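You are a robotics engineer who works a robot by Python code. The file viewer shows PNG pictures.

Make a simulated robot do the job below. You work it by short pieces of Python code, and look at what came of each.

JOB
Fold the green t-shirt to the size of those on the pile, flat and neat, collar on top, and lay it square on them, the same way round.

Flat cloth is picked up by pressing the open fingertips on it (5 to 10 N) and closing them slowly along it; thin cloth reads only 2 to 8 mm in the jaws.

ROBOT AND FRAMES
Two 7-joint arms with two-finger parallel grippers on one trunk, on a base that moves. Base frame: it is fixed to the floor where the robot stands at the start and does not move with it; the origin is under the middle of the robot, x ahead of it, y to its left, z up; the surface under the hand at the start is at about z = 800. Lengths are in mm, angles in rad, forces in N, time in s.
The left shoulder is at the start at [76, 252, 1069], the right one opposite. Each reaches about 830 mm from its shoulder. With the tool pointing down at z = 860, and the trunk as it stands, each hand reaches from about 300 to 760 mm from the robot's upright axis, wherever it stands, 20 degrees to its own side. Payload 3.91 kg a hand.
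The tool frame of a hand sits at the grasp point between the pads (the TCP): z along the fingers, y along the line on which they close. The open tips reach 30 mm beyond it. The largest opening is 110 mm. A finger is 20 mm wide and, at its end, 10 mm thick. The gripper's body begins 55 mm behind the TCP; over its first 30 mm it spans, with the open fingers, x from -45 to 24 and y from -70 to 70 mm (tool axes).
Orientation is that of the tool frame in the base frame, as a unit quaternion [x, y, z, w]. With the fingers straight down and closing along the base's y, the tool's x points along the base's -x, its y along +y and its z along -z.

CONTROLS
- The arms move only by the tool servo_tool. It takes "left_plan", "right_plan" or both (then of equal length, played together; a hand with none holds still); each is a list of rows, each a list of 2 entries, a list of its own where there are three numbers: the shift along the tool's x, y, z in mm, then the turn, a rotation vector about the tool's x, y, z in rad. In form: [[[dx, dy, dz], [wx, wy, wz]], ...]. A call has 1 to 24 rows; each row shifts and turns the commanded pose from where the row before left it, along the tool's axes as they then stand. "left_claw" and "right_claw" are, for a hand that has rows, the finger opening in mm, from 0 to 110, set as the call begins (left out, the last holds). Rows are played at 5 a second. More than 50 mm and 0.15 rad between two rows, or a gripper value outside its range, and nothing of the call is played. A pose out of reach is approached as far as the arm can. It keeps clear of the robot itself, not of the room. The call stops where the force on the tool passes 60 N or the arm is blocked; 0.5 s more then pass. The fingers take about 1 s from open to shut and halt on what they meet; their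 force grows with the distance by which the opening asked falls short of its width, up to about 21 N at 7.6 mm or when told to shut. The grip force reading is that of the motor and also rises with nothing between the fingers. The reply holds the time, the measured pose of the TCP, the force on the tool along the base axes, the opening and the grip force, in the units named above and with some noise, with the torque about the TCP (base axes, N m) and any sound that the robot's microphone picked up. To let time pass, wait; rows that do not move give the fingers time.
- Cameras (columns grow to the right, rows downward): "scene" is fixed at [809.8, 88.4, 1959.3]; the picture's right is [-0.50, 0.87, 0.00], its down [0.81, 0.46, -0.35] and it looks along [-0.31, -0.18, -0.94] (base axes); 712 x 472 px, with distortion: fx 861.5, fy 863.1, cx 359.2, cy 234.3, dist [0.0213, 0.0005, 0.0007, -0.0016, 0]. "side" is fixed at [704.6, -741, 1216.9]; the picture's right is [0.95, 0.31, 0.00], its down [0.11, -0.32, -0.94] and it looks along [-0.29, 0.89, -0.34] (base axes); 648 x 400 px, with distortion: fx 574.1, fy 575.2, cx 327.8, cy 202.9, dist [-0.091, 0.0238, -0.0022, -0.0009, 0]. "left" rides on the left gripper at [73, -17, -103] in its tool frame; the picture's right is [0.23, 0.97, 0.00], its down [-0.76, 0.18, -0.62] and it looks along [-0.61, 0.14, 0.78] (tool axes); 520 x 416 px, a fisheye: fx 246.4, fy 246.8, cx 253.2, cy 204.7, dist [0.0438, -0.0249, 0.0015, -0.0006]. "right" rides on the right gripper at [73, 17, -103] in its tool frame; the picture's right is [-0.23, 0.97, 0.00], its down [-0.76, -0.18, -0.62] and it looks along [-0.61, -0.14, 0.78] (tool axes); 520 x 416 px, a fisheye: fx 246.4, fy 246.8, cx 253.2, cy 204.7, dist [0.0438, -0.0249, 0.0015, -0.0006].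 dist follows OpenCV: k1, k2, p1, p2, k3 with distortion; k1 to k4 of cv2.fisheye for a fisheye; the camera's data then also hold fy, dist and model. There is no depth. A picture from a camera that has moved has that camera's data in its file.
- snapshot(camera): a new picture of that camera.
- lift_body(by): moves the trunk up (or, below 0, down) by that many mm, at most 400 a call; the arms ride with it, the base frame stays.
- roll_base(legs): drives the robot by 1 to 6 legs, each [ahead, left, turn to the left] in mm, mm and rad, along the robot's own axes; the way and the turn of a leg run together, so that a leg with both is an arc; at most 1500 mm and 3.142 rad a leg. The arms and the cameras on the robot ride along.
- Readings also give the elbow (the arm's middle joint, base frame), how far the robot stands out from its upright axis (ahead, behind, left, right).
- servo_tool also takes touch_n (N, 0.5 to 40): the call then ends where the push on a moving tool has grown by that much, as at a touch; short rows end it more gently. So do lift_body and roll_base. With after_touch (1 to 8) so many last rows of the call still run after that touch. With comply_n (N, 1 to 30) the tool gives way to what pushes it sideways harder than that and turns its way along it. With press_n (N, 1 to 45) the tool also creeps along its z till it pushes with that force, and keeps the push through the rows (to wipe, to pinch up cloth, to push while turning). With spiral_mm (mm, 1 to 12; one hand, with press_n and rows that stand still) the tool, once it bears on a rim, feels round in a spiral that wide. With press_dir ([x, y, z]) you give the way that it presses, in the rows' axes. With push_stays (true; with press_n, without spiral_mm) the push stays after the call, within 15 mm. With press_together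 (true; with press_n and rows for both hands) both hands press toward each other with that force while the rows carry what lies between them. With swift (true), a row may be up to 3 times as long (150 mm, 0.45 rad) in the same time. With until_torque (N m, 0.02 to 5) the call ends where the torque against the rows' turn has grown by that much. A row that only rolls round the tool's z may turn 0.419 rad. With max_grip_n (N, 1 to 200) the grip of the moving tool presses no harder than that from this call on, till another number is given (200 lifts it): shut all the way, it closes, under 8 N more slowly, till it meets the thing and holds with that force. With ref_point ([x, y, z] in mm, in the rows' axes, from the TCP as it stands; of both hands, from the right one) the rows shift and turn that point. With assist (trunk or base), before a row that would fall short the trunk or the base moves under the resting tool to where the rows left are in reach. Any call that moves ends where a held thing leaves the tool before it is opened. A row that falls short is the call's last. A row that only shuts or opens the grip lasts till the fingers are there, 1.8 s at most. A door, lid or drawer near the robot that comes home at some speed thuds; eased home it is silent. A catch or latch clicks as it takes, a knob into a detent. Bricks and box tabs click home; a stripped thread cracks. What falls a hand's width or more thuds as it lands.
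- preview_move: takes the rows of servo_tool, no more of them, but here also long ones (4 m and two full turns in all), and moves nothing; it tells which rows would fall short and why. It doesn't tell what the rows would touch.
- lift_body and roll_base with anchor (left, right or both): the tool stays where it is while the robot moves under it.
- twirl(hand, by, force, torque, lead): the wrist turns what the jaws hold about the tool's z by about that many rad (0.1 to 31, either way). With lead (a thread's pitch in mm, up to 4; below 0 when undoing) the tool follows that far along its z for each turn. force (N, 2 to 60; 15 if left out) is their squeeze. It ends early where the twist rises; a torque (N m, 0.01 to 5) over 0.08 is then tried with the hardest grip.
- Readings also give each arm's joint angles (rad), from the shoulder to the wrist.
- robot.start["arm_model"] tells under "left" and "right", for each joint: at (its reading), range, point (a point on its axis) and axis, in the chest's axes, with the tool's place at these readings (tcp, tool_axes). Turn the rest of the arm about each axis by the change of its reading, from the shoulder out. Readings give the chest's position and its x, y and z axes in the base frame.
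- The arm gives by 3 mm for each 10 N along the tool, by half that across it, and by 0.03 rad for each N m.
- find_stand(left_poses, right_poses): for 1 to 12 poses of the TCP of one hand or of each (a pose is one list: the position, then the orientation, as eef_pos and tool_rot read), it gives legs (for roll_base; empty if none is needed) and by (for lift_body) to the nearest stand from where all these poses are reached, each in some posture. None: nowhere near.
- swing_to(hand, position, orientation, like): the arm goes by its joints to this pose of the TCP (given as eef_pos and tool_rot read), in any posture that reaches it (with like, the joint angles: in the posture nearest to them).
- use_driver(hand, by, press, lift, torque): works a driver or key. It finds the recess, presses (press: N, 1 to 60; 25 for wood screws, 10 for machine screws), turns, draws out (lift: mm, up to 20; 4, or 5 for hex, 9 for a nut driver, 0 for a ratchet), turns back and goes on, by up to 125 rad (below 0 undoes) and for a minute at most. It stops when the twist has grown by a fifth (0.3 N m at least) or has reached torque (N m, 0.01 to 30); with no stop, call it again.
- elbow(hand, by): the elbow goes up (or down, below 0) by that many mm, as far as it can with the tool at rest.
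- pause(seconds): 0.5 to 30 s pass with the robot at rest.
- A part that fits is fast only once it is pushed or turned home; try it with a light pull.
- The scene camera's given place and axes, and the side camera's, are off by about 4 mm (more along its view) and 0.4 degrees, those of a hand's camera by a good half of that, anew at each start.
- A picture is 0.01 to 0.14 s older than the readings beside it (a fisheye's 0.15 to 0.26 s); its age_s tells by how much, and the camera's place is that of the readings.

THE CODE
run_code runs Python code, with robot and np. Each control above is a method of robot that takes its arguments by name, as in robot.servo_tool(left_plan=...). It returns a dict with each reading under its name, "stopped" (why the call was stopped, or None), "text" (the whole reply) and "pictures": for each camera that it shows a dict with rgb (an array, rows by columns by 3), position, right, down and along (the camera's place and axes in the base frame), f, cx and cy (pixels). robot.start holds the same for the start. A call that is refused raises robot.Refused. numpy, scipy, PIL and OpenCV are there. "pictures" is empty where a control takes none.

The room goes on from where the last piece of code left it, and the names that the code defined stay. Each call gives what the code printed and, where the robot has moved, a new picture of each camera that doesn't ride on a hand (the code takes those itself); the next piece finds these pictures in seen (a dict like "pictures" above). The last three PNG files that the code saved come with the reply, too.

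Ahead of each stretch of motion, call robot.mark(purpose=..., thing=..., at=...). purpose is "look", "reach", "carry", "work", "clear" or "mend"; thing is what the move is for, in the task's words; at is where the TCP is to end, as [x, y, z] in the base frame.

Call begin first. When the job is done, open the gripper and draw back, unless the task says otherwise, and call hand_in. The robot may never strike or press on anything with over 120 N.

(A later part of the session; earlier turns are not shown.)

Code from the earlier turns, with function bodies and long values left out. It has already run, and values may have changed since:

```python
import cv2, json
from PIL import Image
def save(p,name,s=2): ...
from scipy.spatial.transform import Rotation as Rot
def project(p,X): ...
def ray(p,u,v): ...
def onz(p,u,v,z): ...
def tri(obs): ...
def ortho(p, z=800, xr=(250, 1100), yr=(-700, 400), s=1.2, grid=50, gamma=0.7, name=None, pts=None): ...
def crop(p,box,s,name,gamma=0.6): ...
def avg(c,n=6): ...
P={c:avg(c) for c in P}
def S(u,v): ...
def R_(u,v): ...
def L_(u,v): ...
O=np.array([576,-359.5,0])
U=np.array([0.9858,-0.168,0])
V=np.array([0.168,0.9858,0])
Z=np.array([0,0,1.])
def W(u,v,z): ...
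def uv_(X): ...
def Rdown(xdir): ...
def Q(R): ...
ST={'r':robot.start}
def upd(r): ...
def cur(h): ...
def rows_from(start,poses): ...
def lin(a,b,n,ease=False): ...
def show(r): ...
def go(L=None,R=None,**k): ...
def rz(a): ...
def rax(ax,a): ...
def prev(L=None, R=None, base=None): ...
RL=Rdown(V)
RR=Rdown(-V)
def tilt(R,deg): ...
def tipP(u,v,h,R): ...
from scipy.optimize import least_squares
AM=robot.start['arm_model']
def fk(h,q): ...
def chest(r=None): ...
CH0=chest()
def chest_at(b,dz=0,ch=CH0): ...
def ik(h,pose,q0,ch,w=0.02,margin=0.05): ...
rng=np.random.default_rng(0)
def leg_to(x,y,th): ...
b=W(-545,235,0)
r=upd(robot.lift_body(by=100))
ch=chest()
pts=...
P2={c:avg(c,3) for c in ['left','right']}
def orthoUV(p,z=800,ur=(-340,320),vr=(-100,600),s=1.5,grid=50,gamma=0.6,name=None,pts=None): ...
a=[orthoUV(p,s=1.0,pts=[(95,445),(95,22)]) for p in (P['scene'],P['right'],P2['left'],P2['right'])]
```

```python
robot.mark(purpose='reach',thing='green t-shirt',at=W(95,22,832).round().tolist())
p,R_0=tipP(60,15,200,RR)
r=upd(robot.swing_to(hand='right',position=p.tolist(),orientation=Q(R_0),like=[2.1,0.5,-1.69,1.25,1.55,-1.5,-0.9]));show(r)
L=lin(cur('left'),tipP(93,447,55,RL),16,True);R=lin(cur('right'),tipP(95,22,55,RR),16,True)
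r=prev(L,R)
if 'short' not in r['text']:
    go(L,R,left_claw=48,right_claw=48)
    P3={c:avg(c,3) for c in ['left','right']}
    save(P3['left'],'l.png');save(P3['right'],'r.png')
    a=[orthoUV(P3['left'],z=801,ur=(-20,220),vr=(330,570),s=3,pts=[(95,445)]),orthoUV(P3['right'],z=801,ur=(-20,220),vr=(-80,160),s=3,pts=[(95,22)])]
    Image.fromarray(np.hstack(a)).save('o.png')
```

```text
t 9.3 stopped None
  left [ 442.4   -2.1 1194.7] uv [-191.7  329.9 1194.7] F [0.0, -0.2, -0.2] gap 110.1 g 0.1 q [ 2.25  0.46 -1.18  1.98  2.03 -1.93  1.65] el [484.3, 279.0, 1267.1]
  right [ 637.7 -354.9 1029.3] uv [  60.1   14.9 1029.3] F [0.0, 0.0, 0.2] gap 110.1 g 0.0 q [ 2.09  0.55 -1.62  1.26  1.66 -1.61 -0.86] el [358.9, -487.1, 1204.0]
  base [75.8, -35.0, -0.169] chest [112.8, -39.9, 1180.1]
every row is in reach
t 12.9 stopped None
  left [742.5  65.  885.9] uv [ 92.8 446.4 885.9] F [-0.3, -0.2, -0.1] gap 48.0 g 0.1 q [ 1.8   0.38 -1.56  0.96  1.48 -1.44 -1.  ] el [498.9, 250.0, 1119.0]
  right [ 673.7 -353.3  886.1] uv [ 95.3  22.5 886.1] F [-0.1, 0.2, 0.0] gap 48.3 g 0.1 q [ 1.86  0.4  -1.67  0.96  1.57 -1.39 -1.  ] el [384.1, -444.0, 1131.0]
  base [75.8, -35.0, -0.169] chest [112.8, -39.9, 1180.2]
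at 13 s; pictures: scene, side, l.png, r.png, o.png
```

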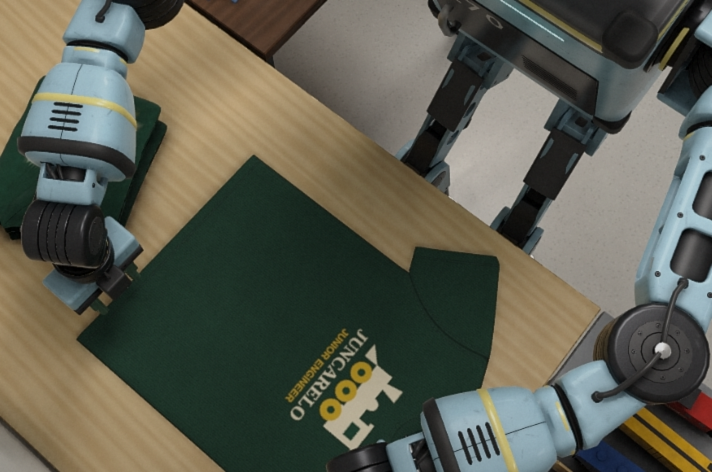

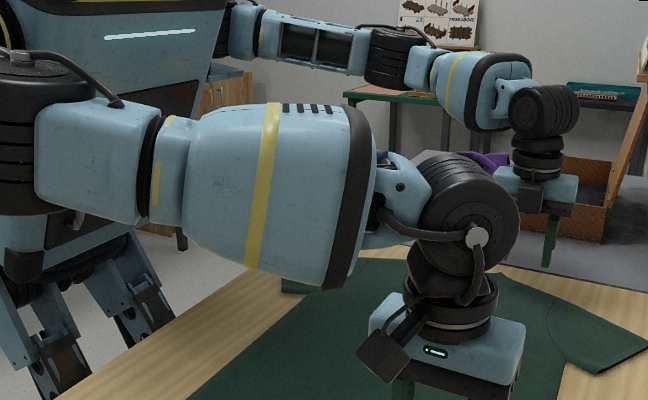

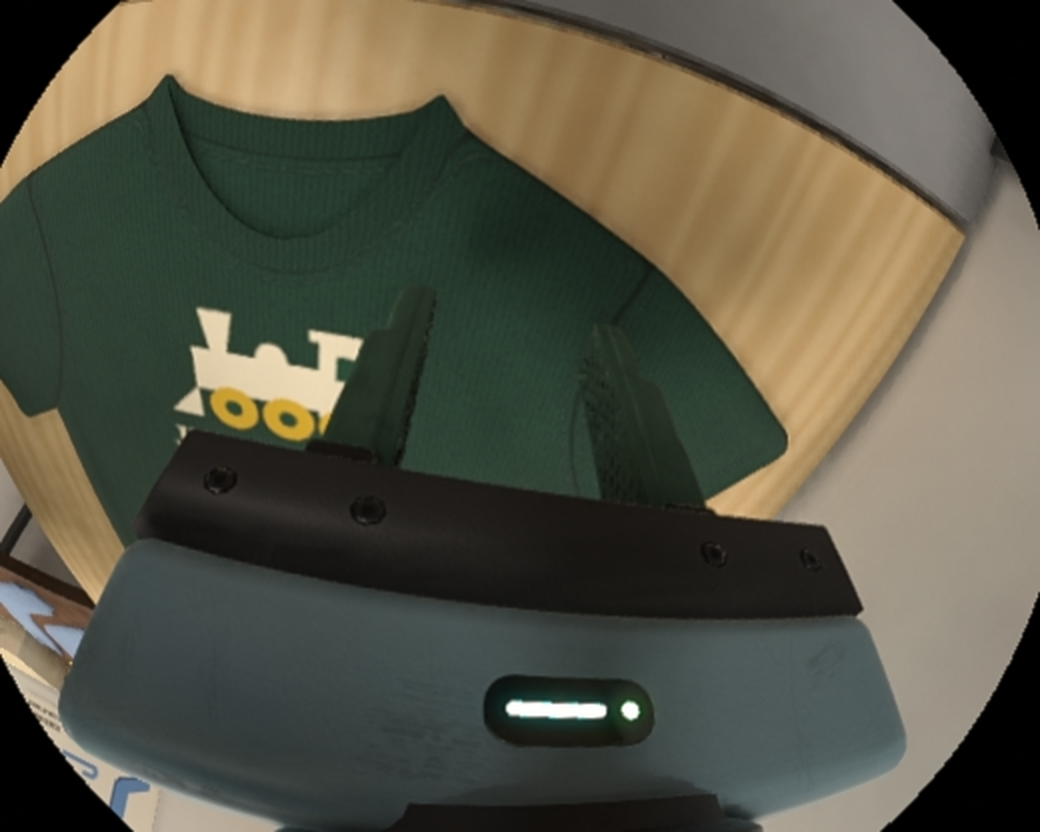

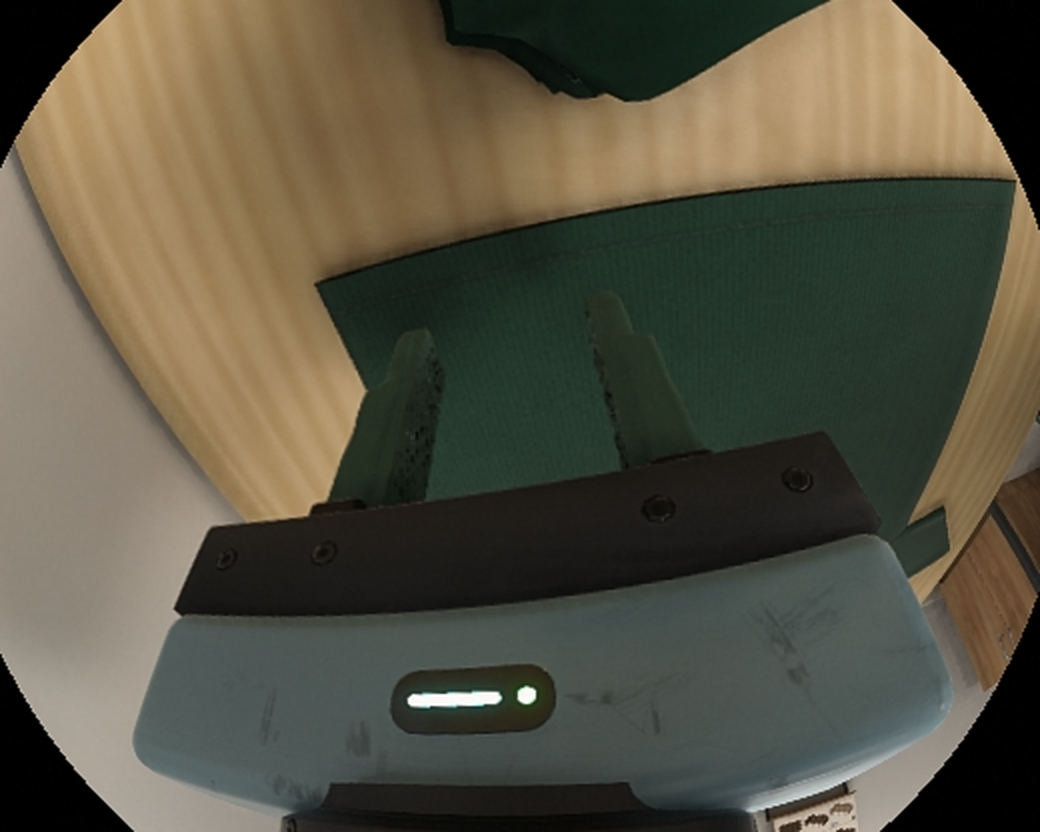

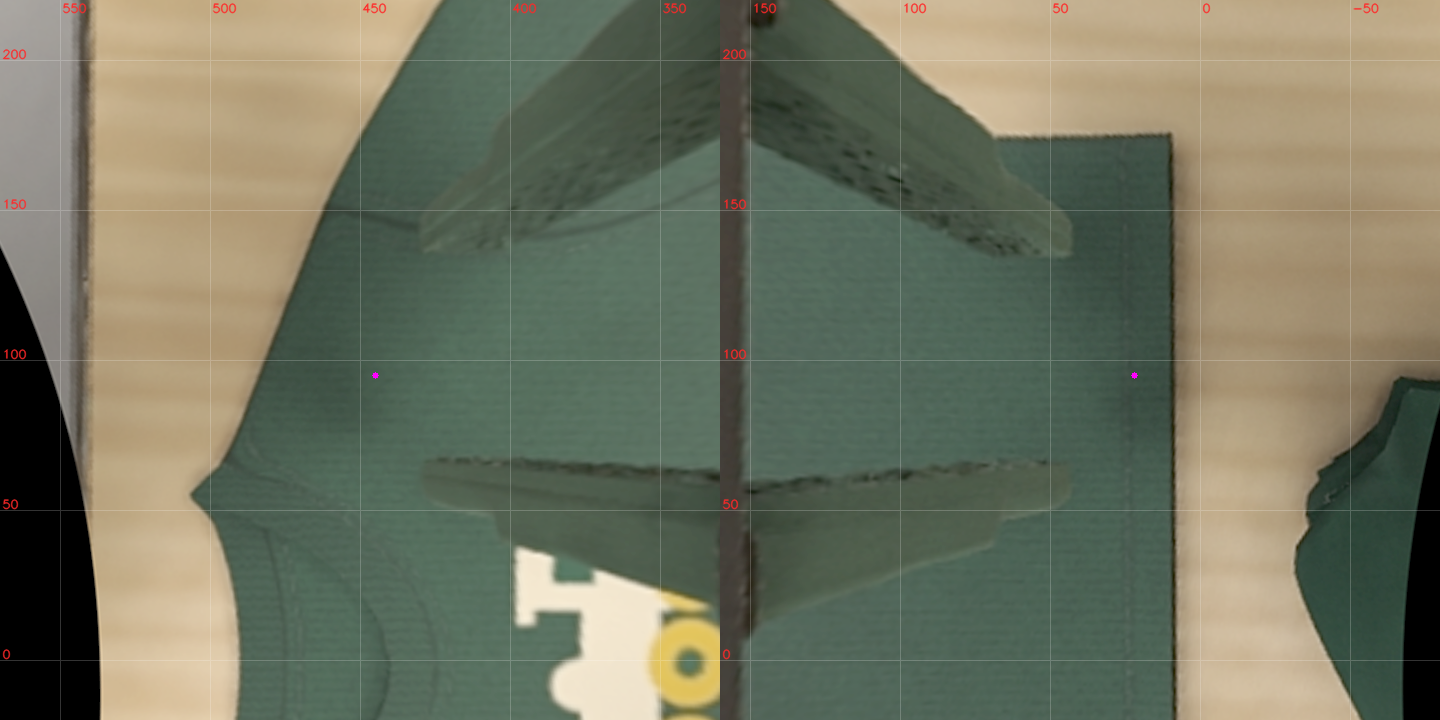

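```python
robot.mark(purpose='reach',thing='green t-shirt',at=W(93,455,830).round().tolist())
go(lin(cur('left'),tipP(93,455,10,RL),4,True),lin(cur('right'),tipP(91,30,10,RR),4,True))
Z0=[[0,0,0],[0,0,0]]
def still(n,hands=('left','right'),**k):
    r=upd(robot.servo_tool(**{h+'_plan':[Z0]*n for h in hands},**k));show(r);return r
r=still(5,press_n=7);print(r['text'])
```

```text
t 14.1 stopped None
  left [744.2  74.1 840.2] uv [ 93.  455.7 840.2] F [-0.1, -0.1, 0.1] gap 48.0 g 0.0 q [ 1.73  0.37 -1.56  0.89  1.44 -1.37 -1.04] el [494.9, 244.1, 1094.8]
  right [ 670.4 -345.3  839.5] uv [ 90.7  29.9 839.5] F [0.0, -0.3, -0.1] gap 48.3 g 0.1 q [ 1.78  0.37 -1.67  0.92  1.52 -1.32 -1.01] el [385.1, -433.0, 1106.0]
  base [75.8, -35.0, -0.169] chest [112.6, -39.9, 1180.2]
t 15.3 stopped None
  left [744.1  74.2 831.9] uv [ 92.9 455.8 831.9] F [0.4, 0.2, 7.4] gap 48.0 g 0.0 q [ 1.71  0.35 -1.55  0.86  1.43 -1.36 -1.06] el [494.0, 239.8, 1089.9]
  right [ 670.5 -344.9  832.9] uv [ 90.7  30.3 832.9] F [-0.5, -1.0, 8.5] gap 48.3 g 0.1 q [ 1.76  0.35 -1.67  0.89  1.52 -1.31 -1.02] el [385.0, -430.1, 1102.0]
  base [75.7, -35.0, -0.169] chest [111.1, -39.8, 1180.4]
clock: 15.3
left_eef_pos: [744.1, 74.2, 831.9]
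left_tool_rot: [0.764, 0.645, 0.0, 0.001]
left_contact_force: [0.4, 0.2, 7.4]
left_mean force: [-0.03, 0.13, 2.52]
left_moment: [0.05, 0.08, -0.02]
left_finger_gap: 48.0
left_grasp_force: 0.0
left_joint angles: [1.714, 0.353, -1.553, 0.859, 1.433, -1.356, -1.058]
left_elbow: [494.0, 239.8, 1089.9]
right_eef_pos: [670.5, -344.9, 832.9]
right_tool_rot: [-0.648, 0.761, -0.002, 0.0]
right_contact_force: [-0.5, -1.0, 8.5]
right_mean force: [-0.3, -0.47, 2.93]
right_moment: [-0.05, 0.12, 0.0]
right_finger_gap: 48.3
right_grasp_force: 0.1
right_joint angles: [1.763, 0.354, -1.669, 0.892, 1.52, -1.312, -1.021]
right_elbow: [385.0, -430.1, 1102.0]
left joints allow a turn about the tool's z of: [1.92, -4.014]
right joints allow a turn about the tool's z of: [4.014, -1.92]
trunk travel left (down, up): [-432.0, 82.0]
robot x, y, heading: [75.7, -35.0, -0.169]
stands out: [700.0, 280.0, 400.0, 410.0]
chest position: [111.1, -39.8, 1180.4]
chest axes: [[0.9079, -0.1508, -0.3911], [0.1639, 0.9865, 0.0001], [0.3858, -0.0642, 0.9204]]
at 15 s; pictures: scene, side
```

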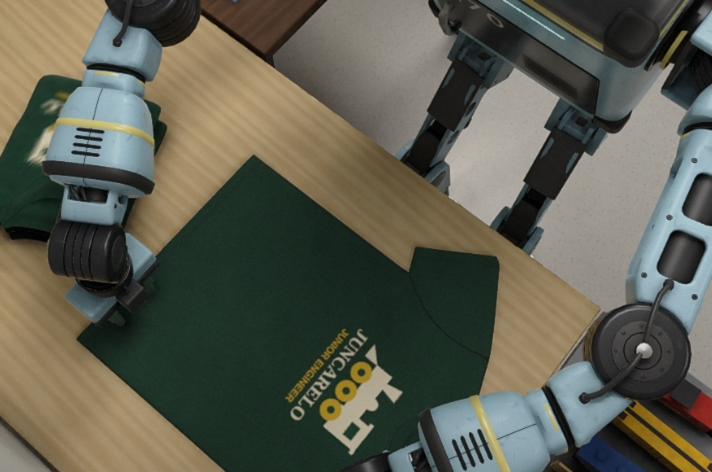

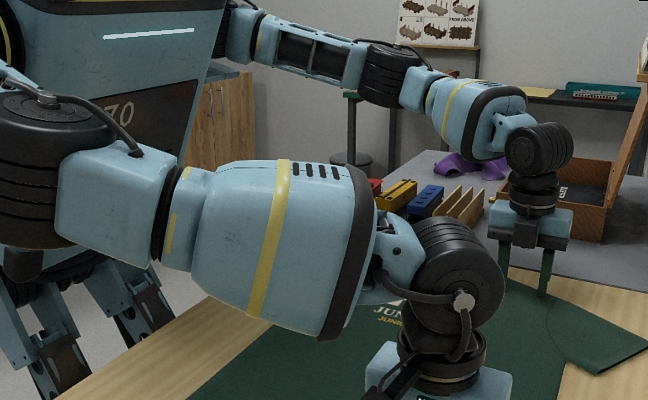

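```python
robot.mark(purpose='work',thing='green t-shirt',at=W(93,455,832).round().tolist())
r=still(8,press_n=7,left_claw=0,right_claw=0,max_grip_n=20)
def hands():
    p={c:avg(c,3) for c in ['left','right']}
    crop(p['left'],(0,0,520,300),2,'l.png',0.7);crop(p['right'],(0,0,520,300),2,'r.png',0.7);return p
P4=hands()
```

```text
t 18.8 stopped None
  left [744.3  73.3 831.9] uv [ 93.2 454.9 831.9] F [-0.8, 0.7, 8.6] gap 3.9 g 21.2 q [ 1.71  0.35 -1.55  0.85  1.43 -1.36 -1.06] el [494.0, 238.1, 1089.9]
  right [ 671.3 -344.1  833.2] uv [ 91.4  31.2 833.2] F [1.5, -0.2, 6.2] gap 3.3 g 21.0 q [ 1.76  0.35 -1.66  0.89  1.52 -1.31 -1.02] el [385.1, -428.9, 1101.0]
  base [75.8, -35.0, -0.169] chest [111.4, -39.9, 1180.1]
at 19 s; pictures: scene, side, l.png, r.png
```

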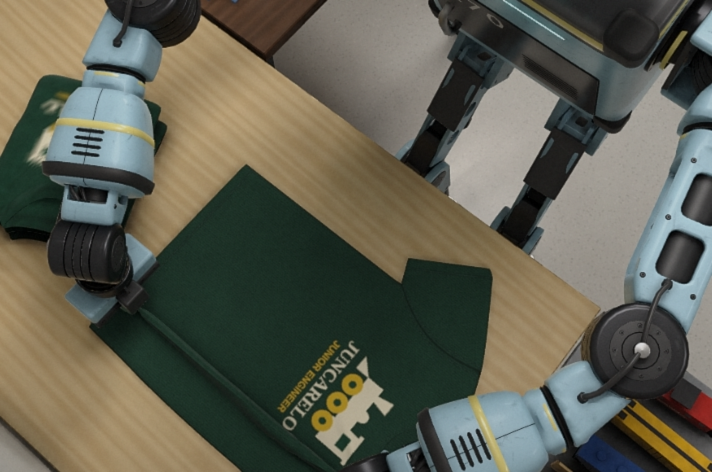

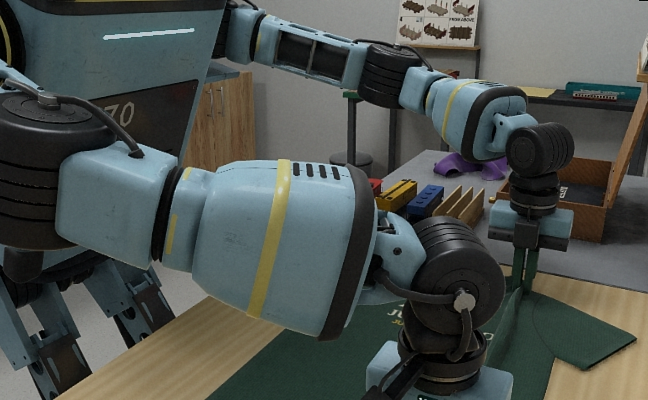

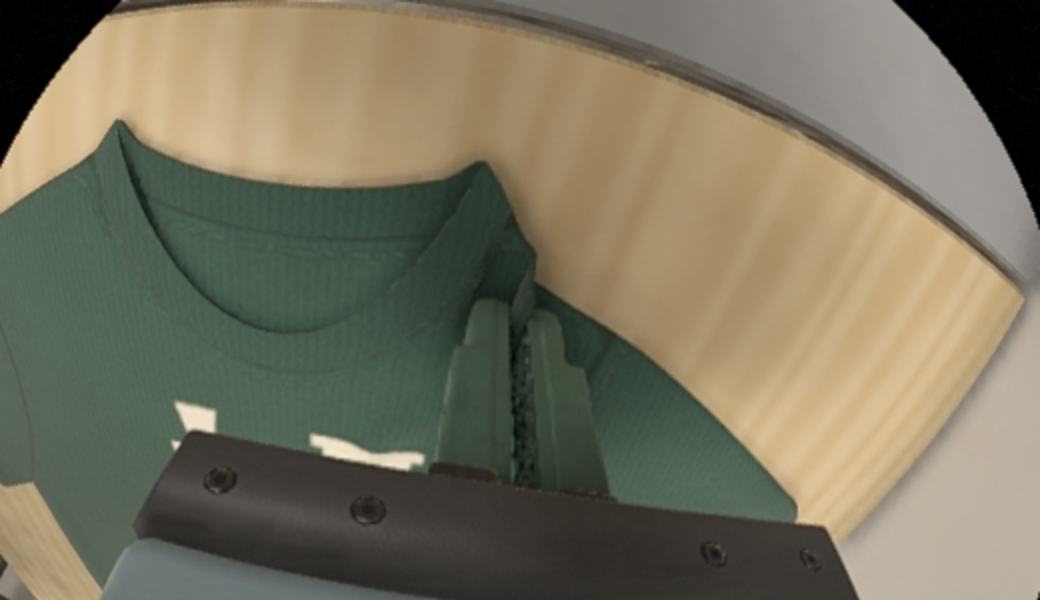

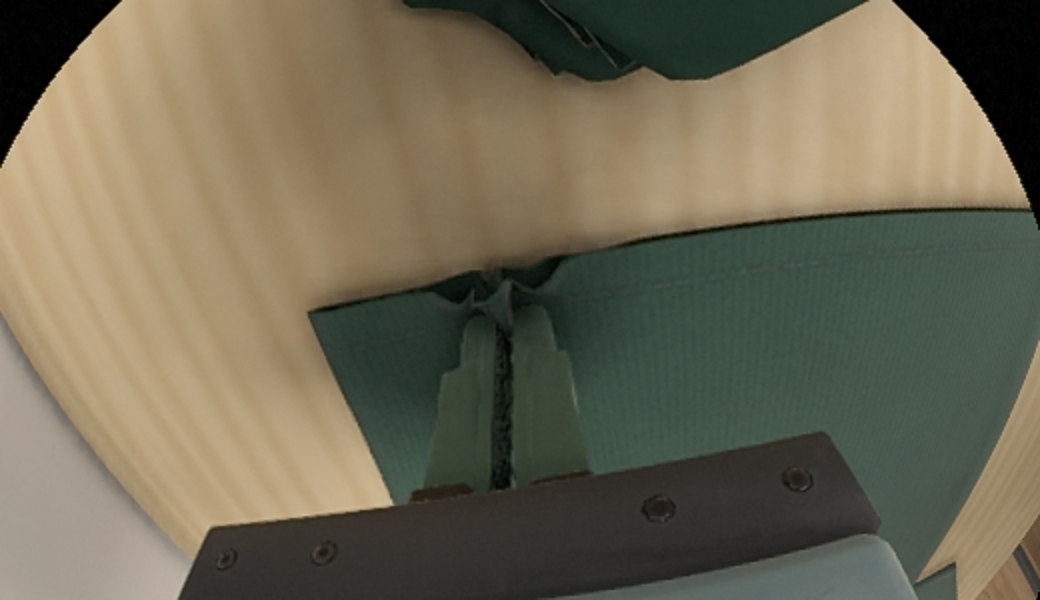

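```python
from scipy.interpolate import PchipInterpolator
def curve(keys,n,ease=True):
    keys=np.array(keys,float);d=np.r_[0,np.cumsum(np.linalg.norm(np.diff(keys[:,:2],axis=0),axis=1)+1e-3)]
    f=PchipInterpolator(d/d[-1],keys);ts=np.arange(1,n+1)/n
    if ease: ts=0.5*ts+0.5*(3*ts**2-2*ts**3)
    return f(ts)
K=curve([(93,2,0),(95,60,4),(100,140,12)],7)
robot.mark(purpose='work',thing='green t-shirt',at=W(120,455,1230).round().tolist())
go([tipP(u,456,h,tilt(RL,t)) for u,h,t in K],[tipP(u-2,29,h,tilt(RR,t)) for u,h,t in K])
P4=hands()
```

```text
t 20.7 stopped None
  left [744.4  74.8 965.2] uv [ 93.  456.4 965.2] F [0.1, -0.6, -0.4] gap 3.9 g 21.0 q [ 1.9   0.55 -1.51  1.29  1.36 -1.42 -0.83] el [490.9, 303.9, 1151.0]
  right [ 670.3 -346.7  965.4] uv [ 90.8  28.5 965.4] F [-0.4, 1.0, -0.6] gap 3.3 g 20.4 q [ 1.97  0.55 -1.63  1.31  1.44 -1.36 -0.79] el [361.1, -486.9, 1169.3]
  base [75.8, -35.0, -0.169] chest [112.8, -40.0, 1179.6]
at 21 s; pictures: scene, side, l.png, r.png
```

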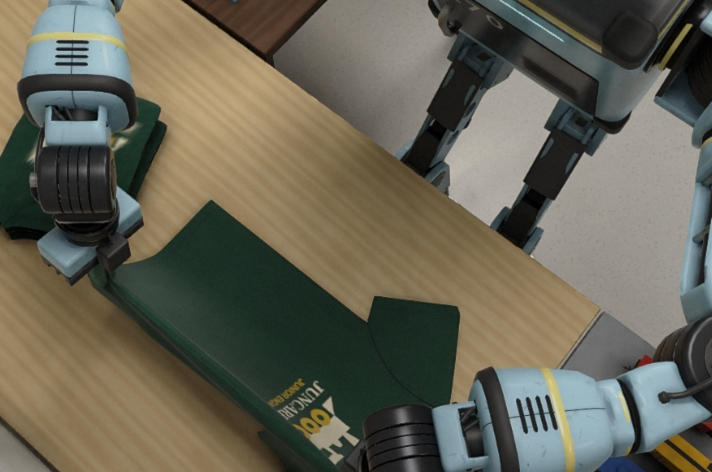

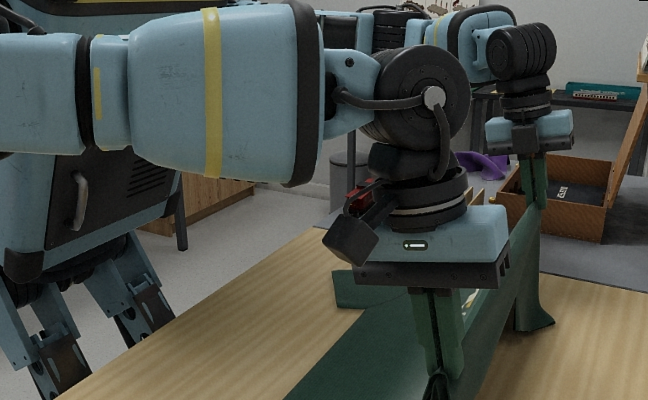

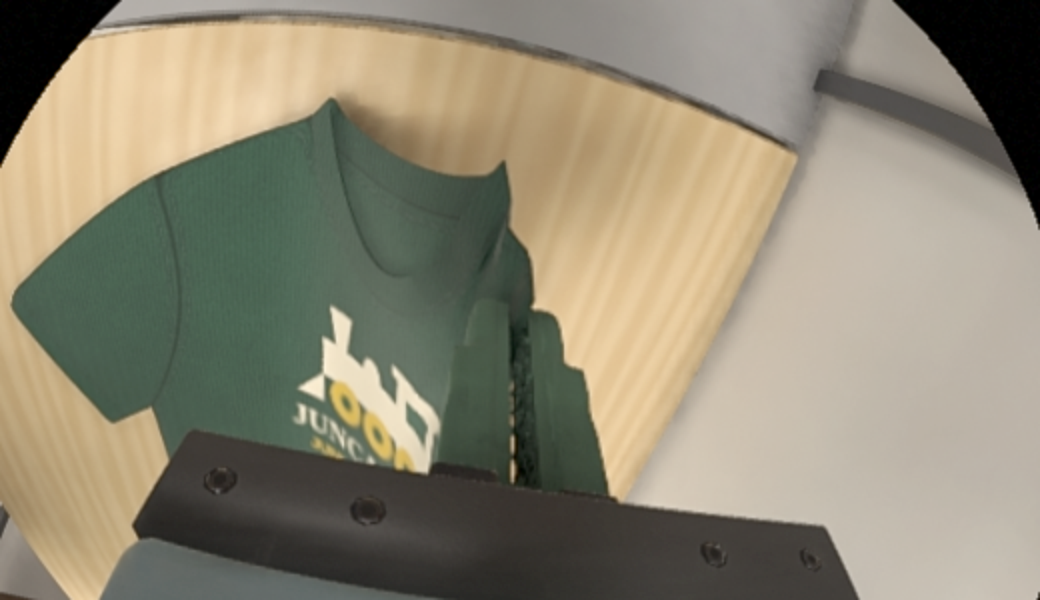

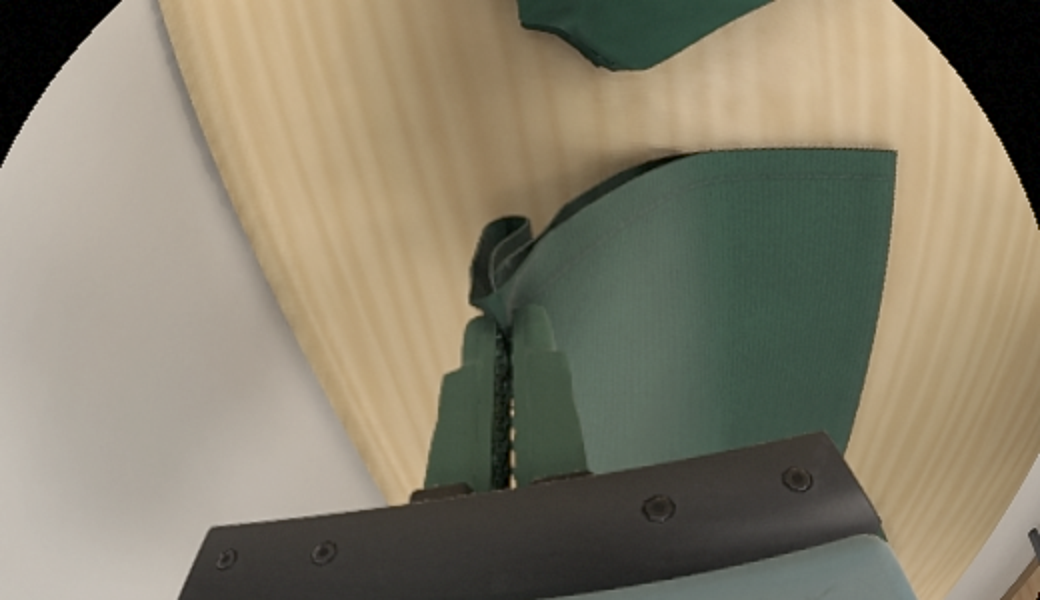

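```python
K=curve([(100,140,12),(110,250,24),(135,345,35),(160,385,40)],11)
L=[tipP(u,457,h,tilt(RL,t)) for u,h,t in K];R=[tipP(u-2,28,h,tilt(RR,t)) for u,h,t in K]
r=prev(L,R)
if 'short' not in r['text']:
    go(L,R);P4=hands()
```

```text
every row is in reach
t 23.9 stopped None
  left [ 791.2   66.3 1207. ] uv [ 140.6  455.9 1207. ] F [0.6, -0.6, -0.4] gap 3.9 g 21.2 q [ 2.21  0.55 -1.4   1.31  1.22 -1.4  -0.83] el [481.0, 306.1, 1248.0]
  right [ 718.3 -355.1 1208.2] uv [ 139.5   28.2 1208.2] F [-0.4, 1.9, -0.8] gap 3.3 g 21.0 q [ 2.28  0.56 -1.52  1.33  1.28 -1.35 -0.77] el [343.9, -487.1, 1265.1]
  base [75.8, -35.0, -0.169] chest [112.7, -39.9, 1180.3]
at 25 s; pictures: scene, side, l.png, r.png
```

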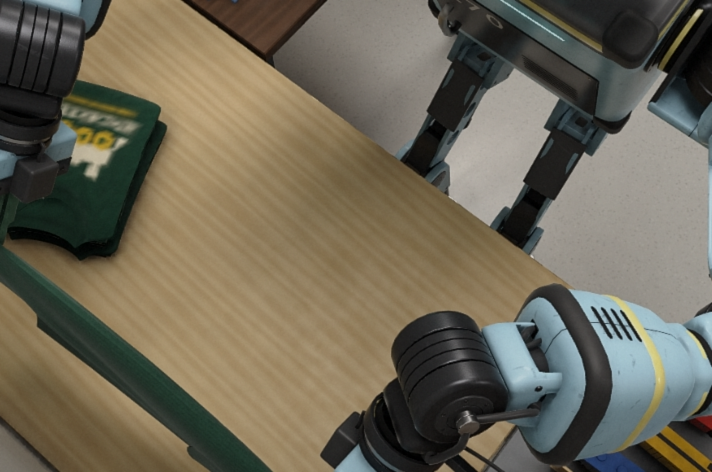

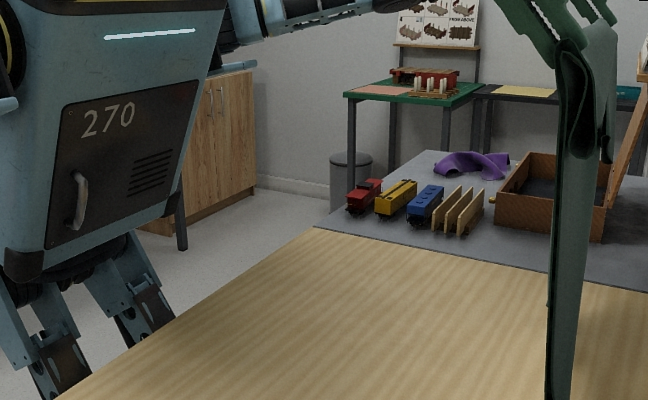

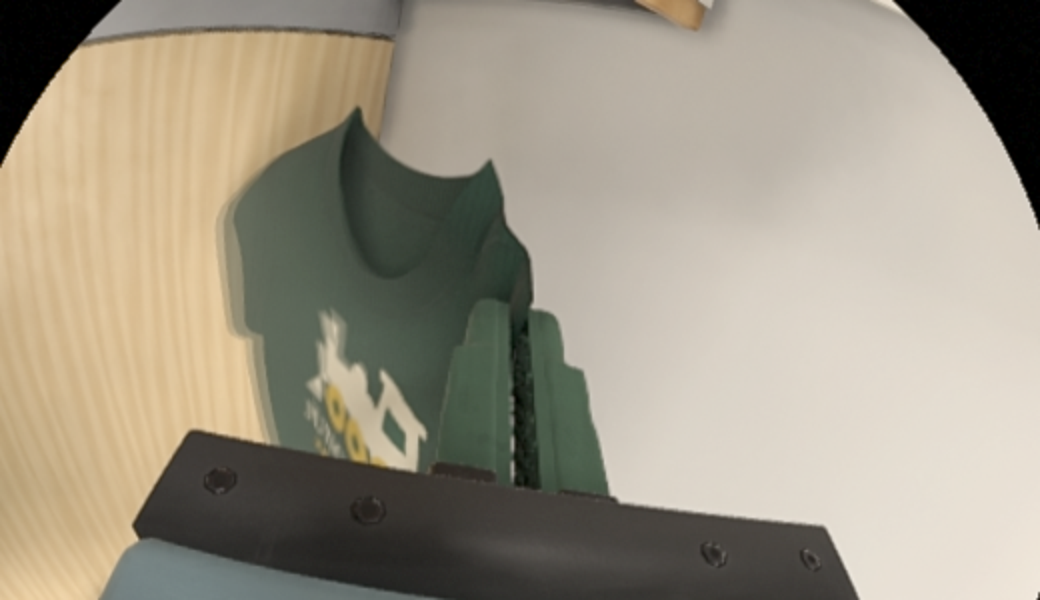

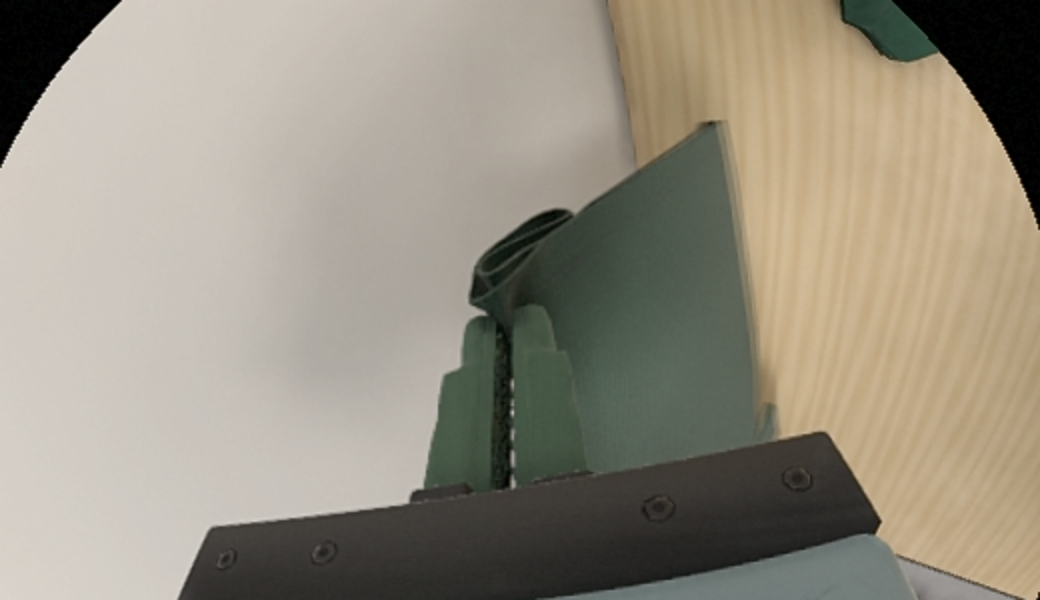

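```python
K=curve([(160,385,40),(115,356,38),(55,304,35),(-50,198,27),(-150,96,17),(-205,40,10),(-234,10,6)],24)
L=[tipP(u,457,h,tilt(RL,t)) for u,h,t in K];R=[tipP(u-2,28,h,tilt(RR,t)) for u,h,t in K]
r=prev(L,R)
if 'short' not in r['text']:
    robot.mark(purpose='work',thing='green t-shirt',at=L[-1][0].round().tolist())
    go(L,R);P4=hands()
```

```text
every row is in reach
t 30.8 stopped None
  left [418.4 129.4 840.9] uv [-237.5  455.5  840.9] F [0.3, -0.6, 0.3] gap 3.9 g 20.5 q [ 1.6   1.   -1.76  2.44  0.94 -1.4  -0.05] el [401.1, 435.9, 1093.1]
  right [ 344.4 -291.4  840.7] uv [-239.8   28.2  840.7] F [0.6, 0.2, 0.2] gap 3.3 g 21.0 q [ 1.72  0.96 -1.89  2.44  0.96 -1.36  0.03] el [251.1, -576.9, 1109.1]
  base [75.8, -35.0, -0.169] chest [112.6, -40.0, 1180.4]
at 31 s; pictures: scene, side, l.png, r.png
```

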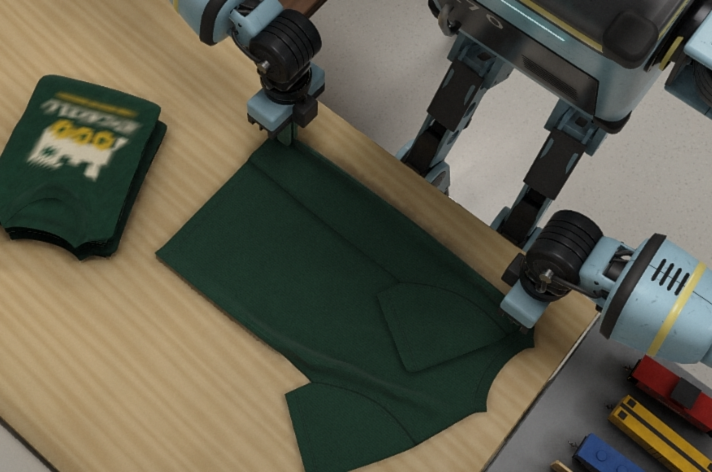

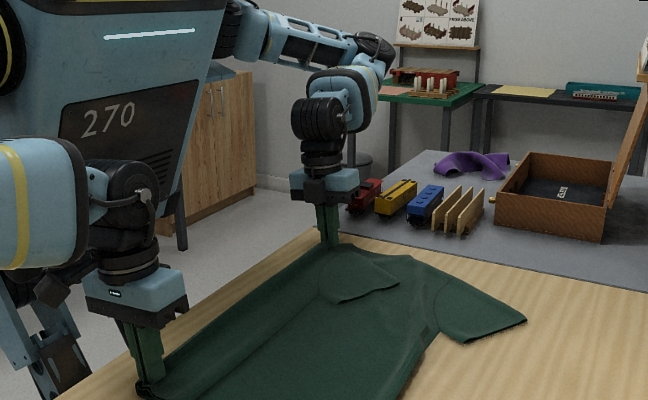

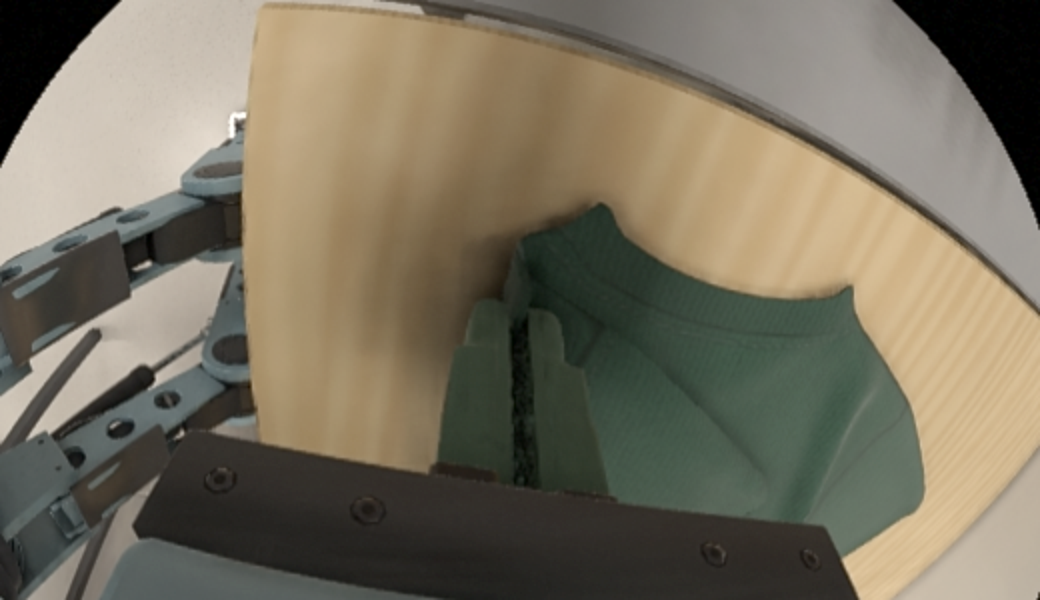

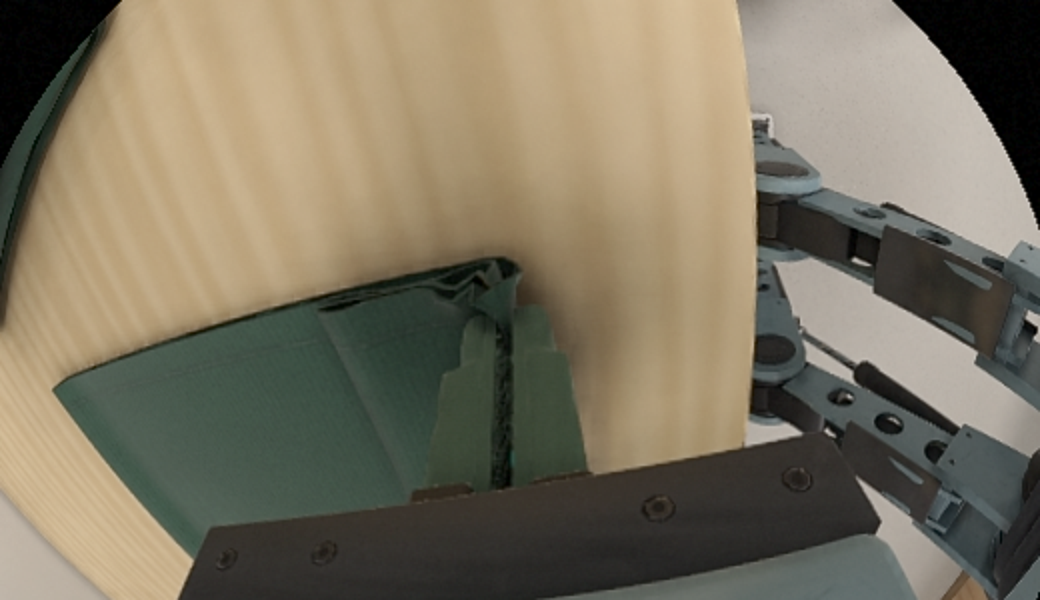

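```python
S1=avg('scene');S2=avg('side')
orthoUV(S1,z=803,ur=(-320,200),vr=(-60,560),s=2,name='o1.png',gamma=0.5);crop(S2,(130,200,560,400),3,'b.png',0.55);crop(S1,(140,120,560,472),3,'a.png',0.5)
```

```text
at 31 s; pictures: o1.png, b.png, a.png
```

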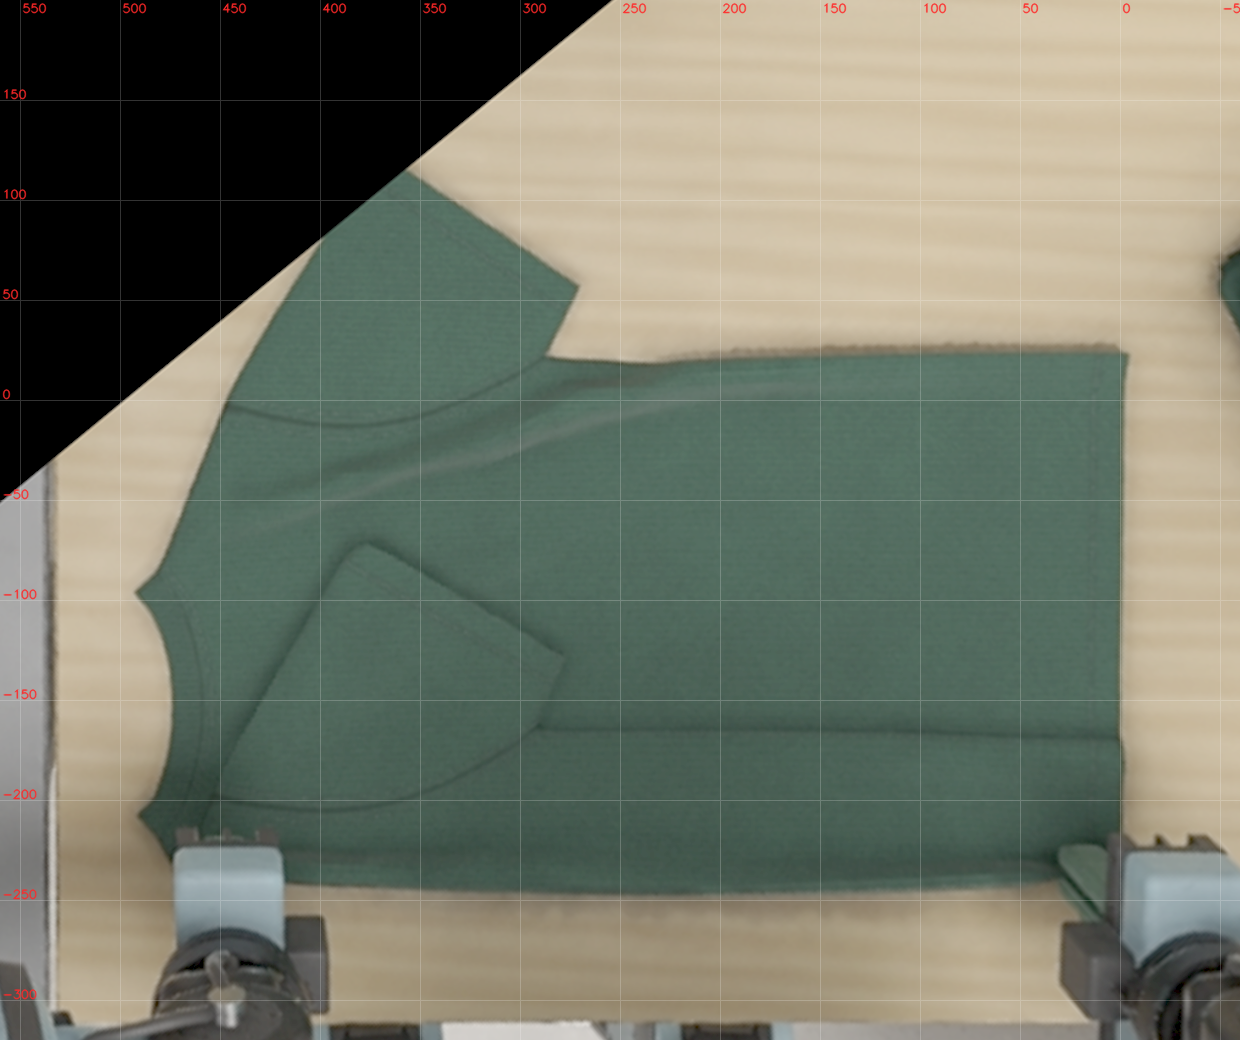

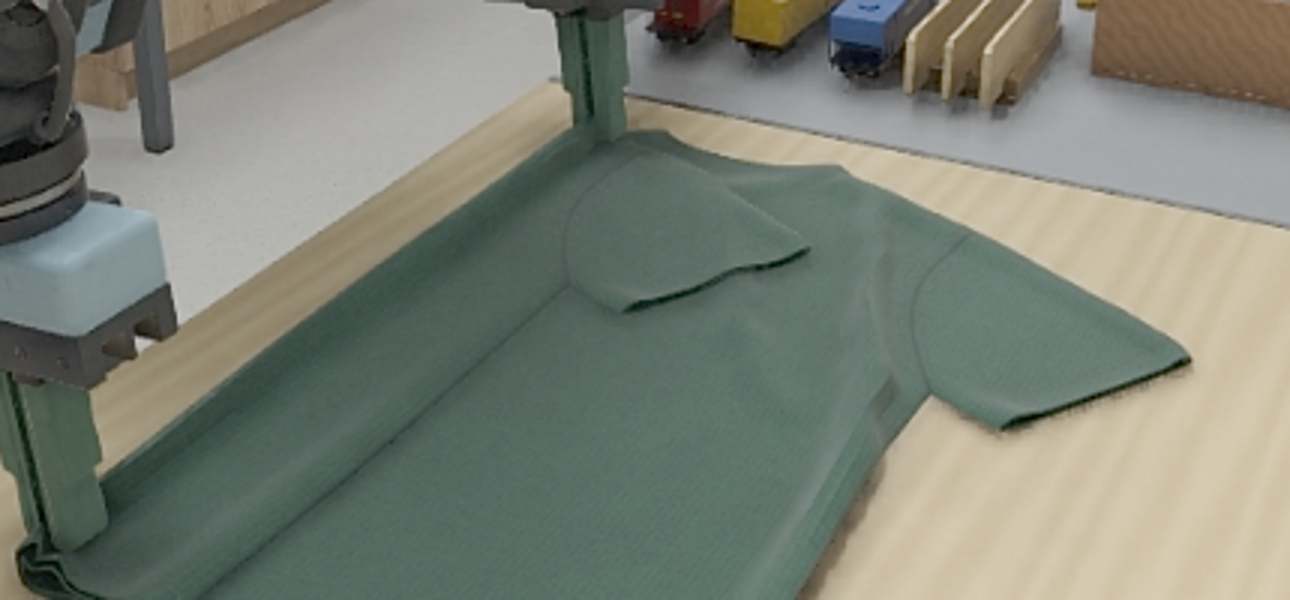

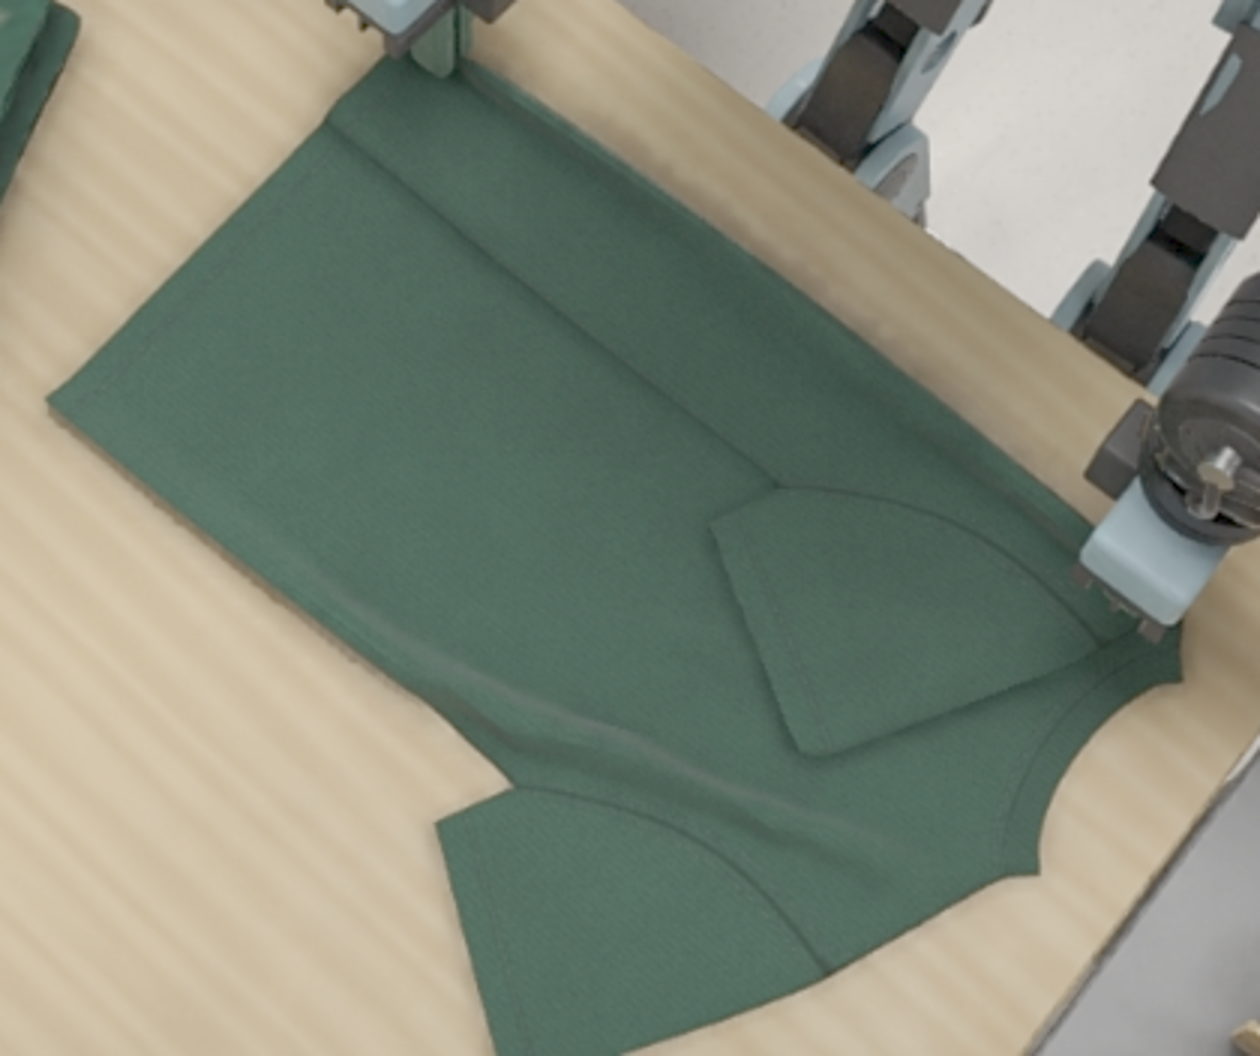

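```python
def curve3(keys,n,ease=True):
    keys=np.array(keys,float);d=np.r_[0,np.cumsum(np.linalg.norm(np.diff(keys[:,:3],axis=0),axis=1)+1e-3)]
    f=PchipInterpolator(d/d[-1],keys);ts=np.arange(1,n+1)/n
    if ease: ts=0.5*ts+0.5*(3*ts**2-2*ts**3)
    return f(ts)
L=[cur('left')]*2+[tipP(-235,456,18,tilt(RL,6))]+[tipP(u,v,h,tilt(RL,t)) for u,v,h,t in curve3([(-235,456,18,6),(-228,455,55,5),(-100,415,85,2),(60,362,70,0),(90,354,50,0)],13)]
R=[cur('right')]*2+[tipP(-237,28,18,tilt(RR,6))]+[tipP(u,v,h,tilt(RR,t)) for u,v,h,t in curve3([(-237,28,18,6),(-230,28,55,5),(-120,28,80,2),(-15,28,68,0),(4,28,50,0)],13)]
r=prev(L,R)
if 'short' not in r['text']:
    robot.mark(purpose='reach',thing='green t-shirt',at=W(90,354,832).round().tolist())
    go(L,R,left_claw=40,right_claw=40);P4=hands()
    a=[orthoUV(P4['left'],z=802,ur=(-60,180),vr=(240,480),s=3),orthoUV(P4['right'],z=802,ur=(-160,80),vr=(-60,180),s=3)]
    Image.fromarray(np.hstack(a)).save('o.png')
```

```text
every row is in reach
t 35.0 stopped None
  left [724.5 -26.1 878.5] uv [ 90.4 353.6 878.5] F [0.0, -0.7, -0.1] gap 39.9 g 0.1 q [ 1.79  0.17 -1.56  0.84  1.45 -1.44 -0.91] el [499.9, 179.1, 1112.2]
  right [ 585.3 -331.8  880.4] uv [  4.5  28.9 880.4] F [0.1, 0.1, 0.0] gap 40.2 g 0.0 q [ 1.87  0.63 -1.72  1.51  1.49 -1.36 -0.68] el [341.0, -508.0, 1137.1]
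  base [75.8, -35.0, -0.169] chest [112.8, -40.1, 1180.1]
at 35 s; pictures: scene, side, l.png, r.png, o.png
```

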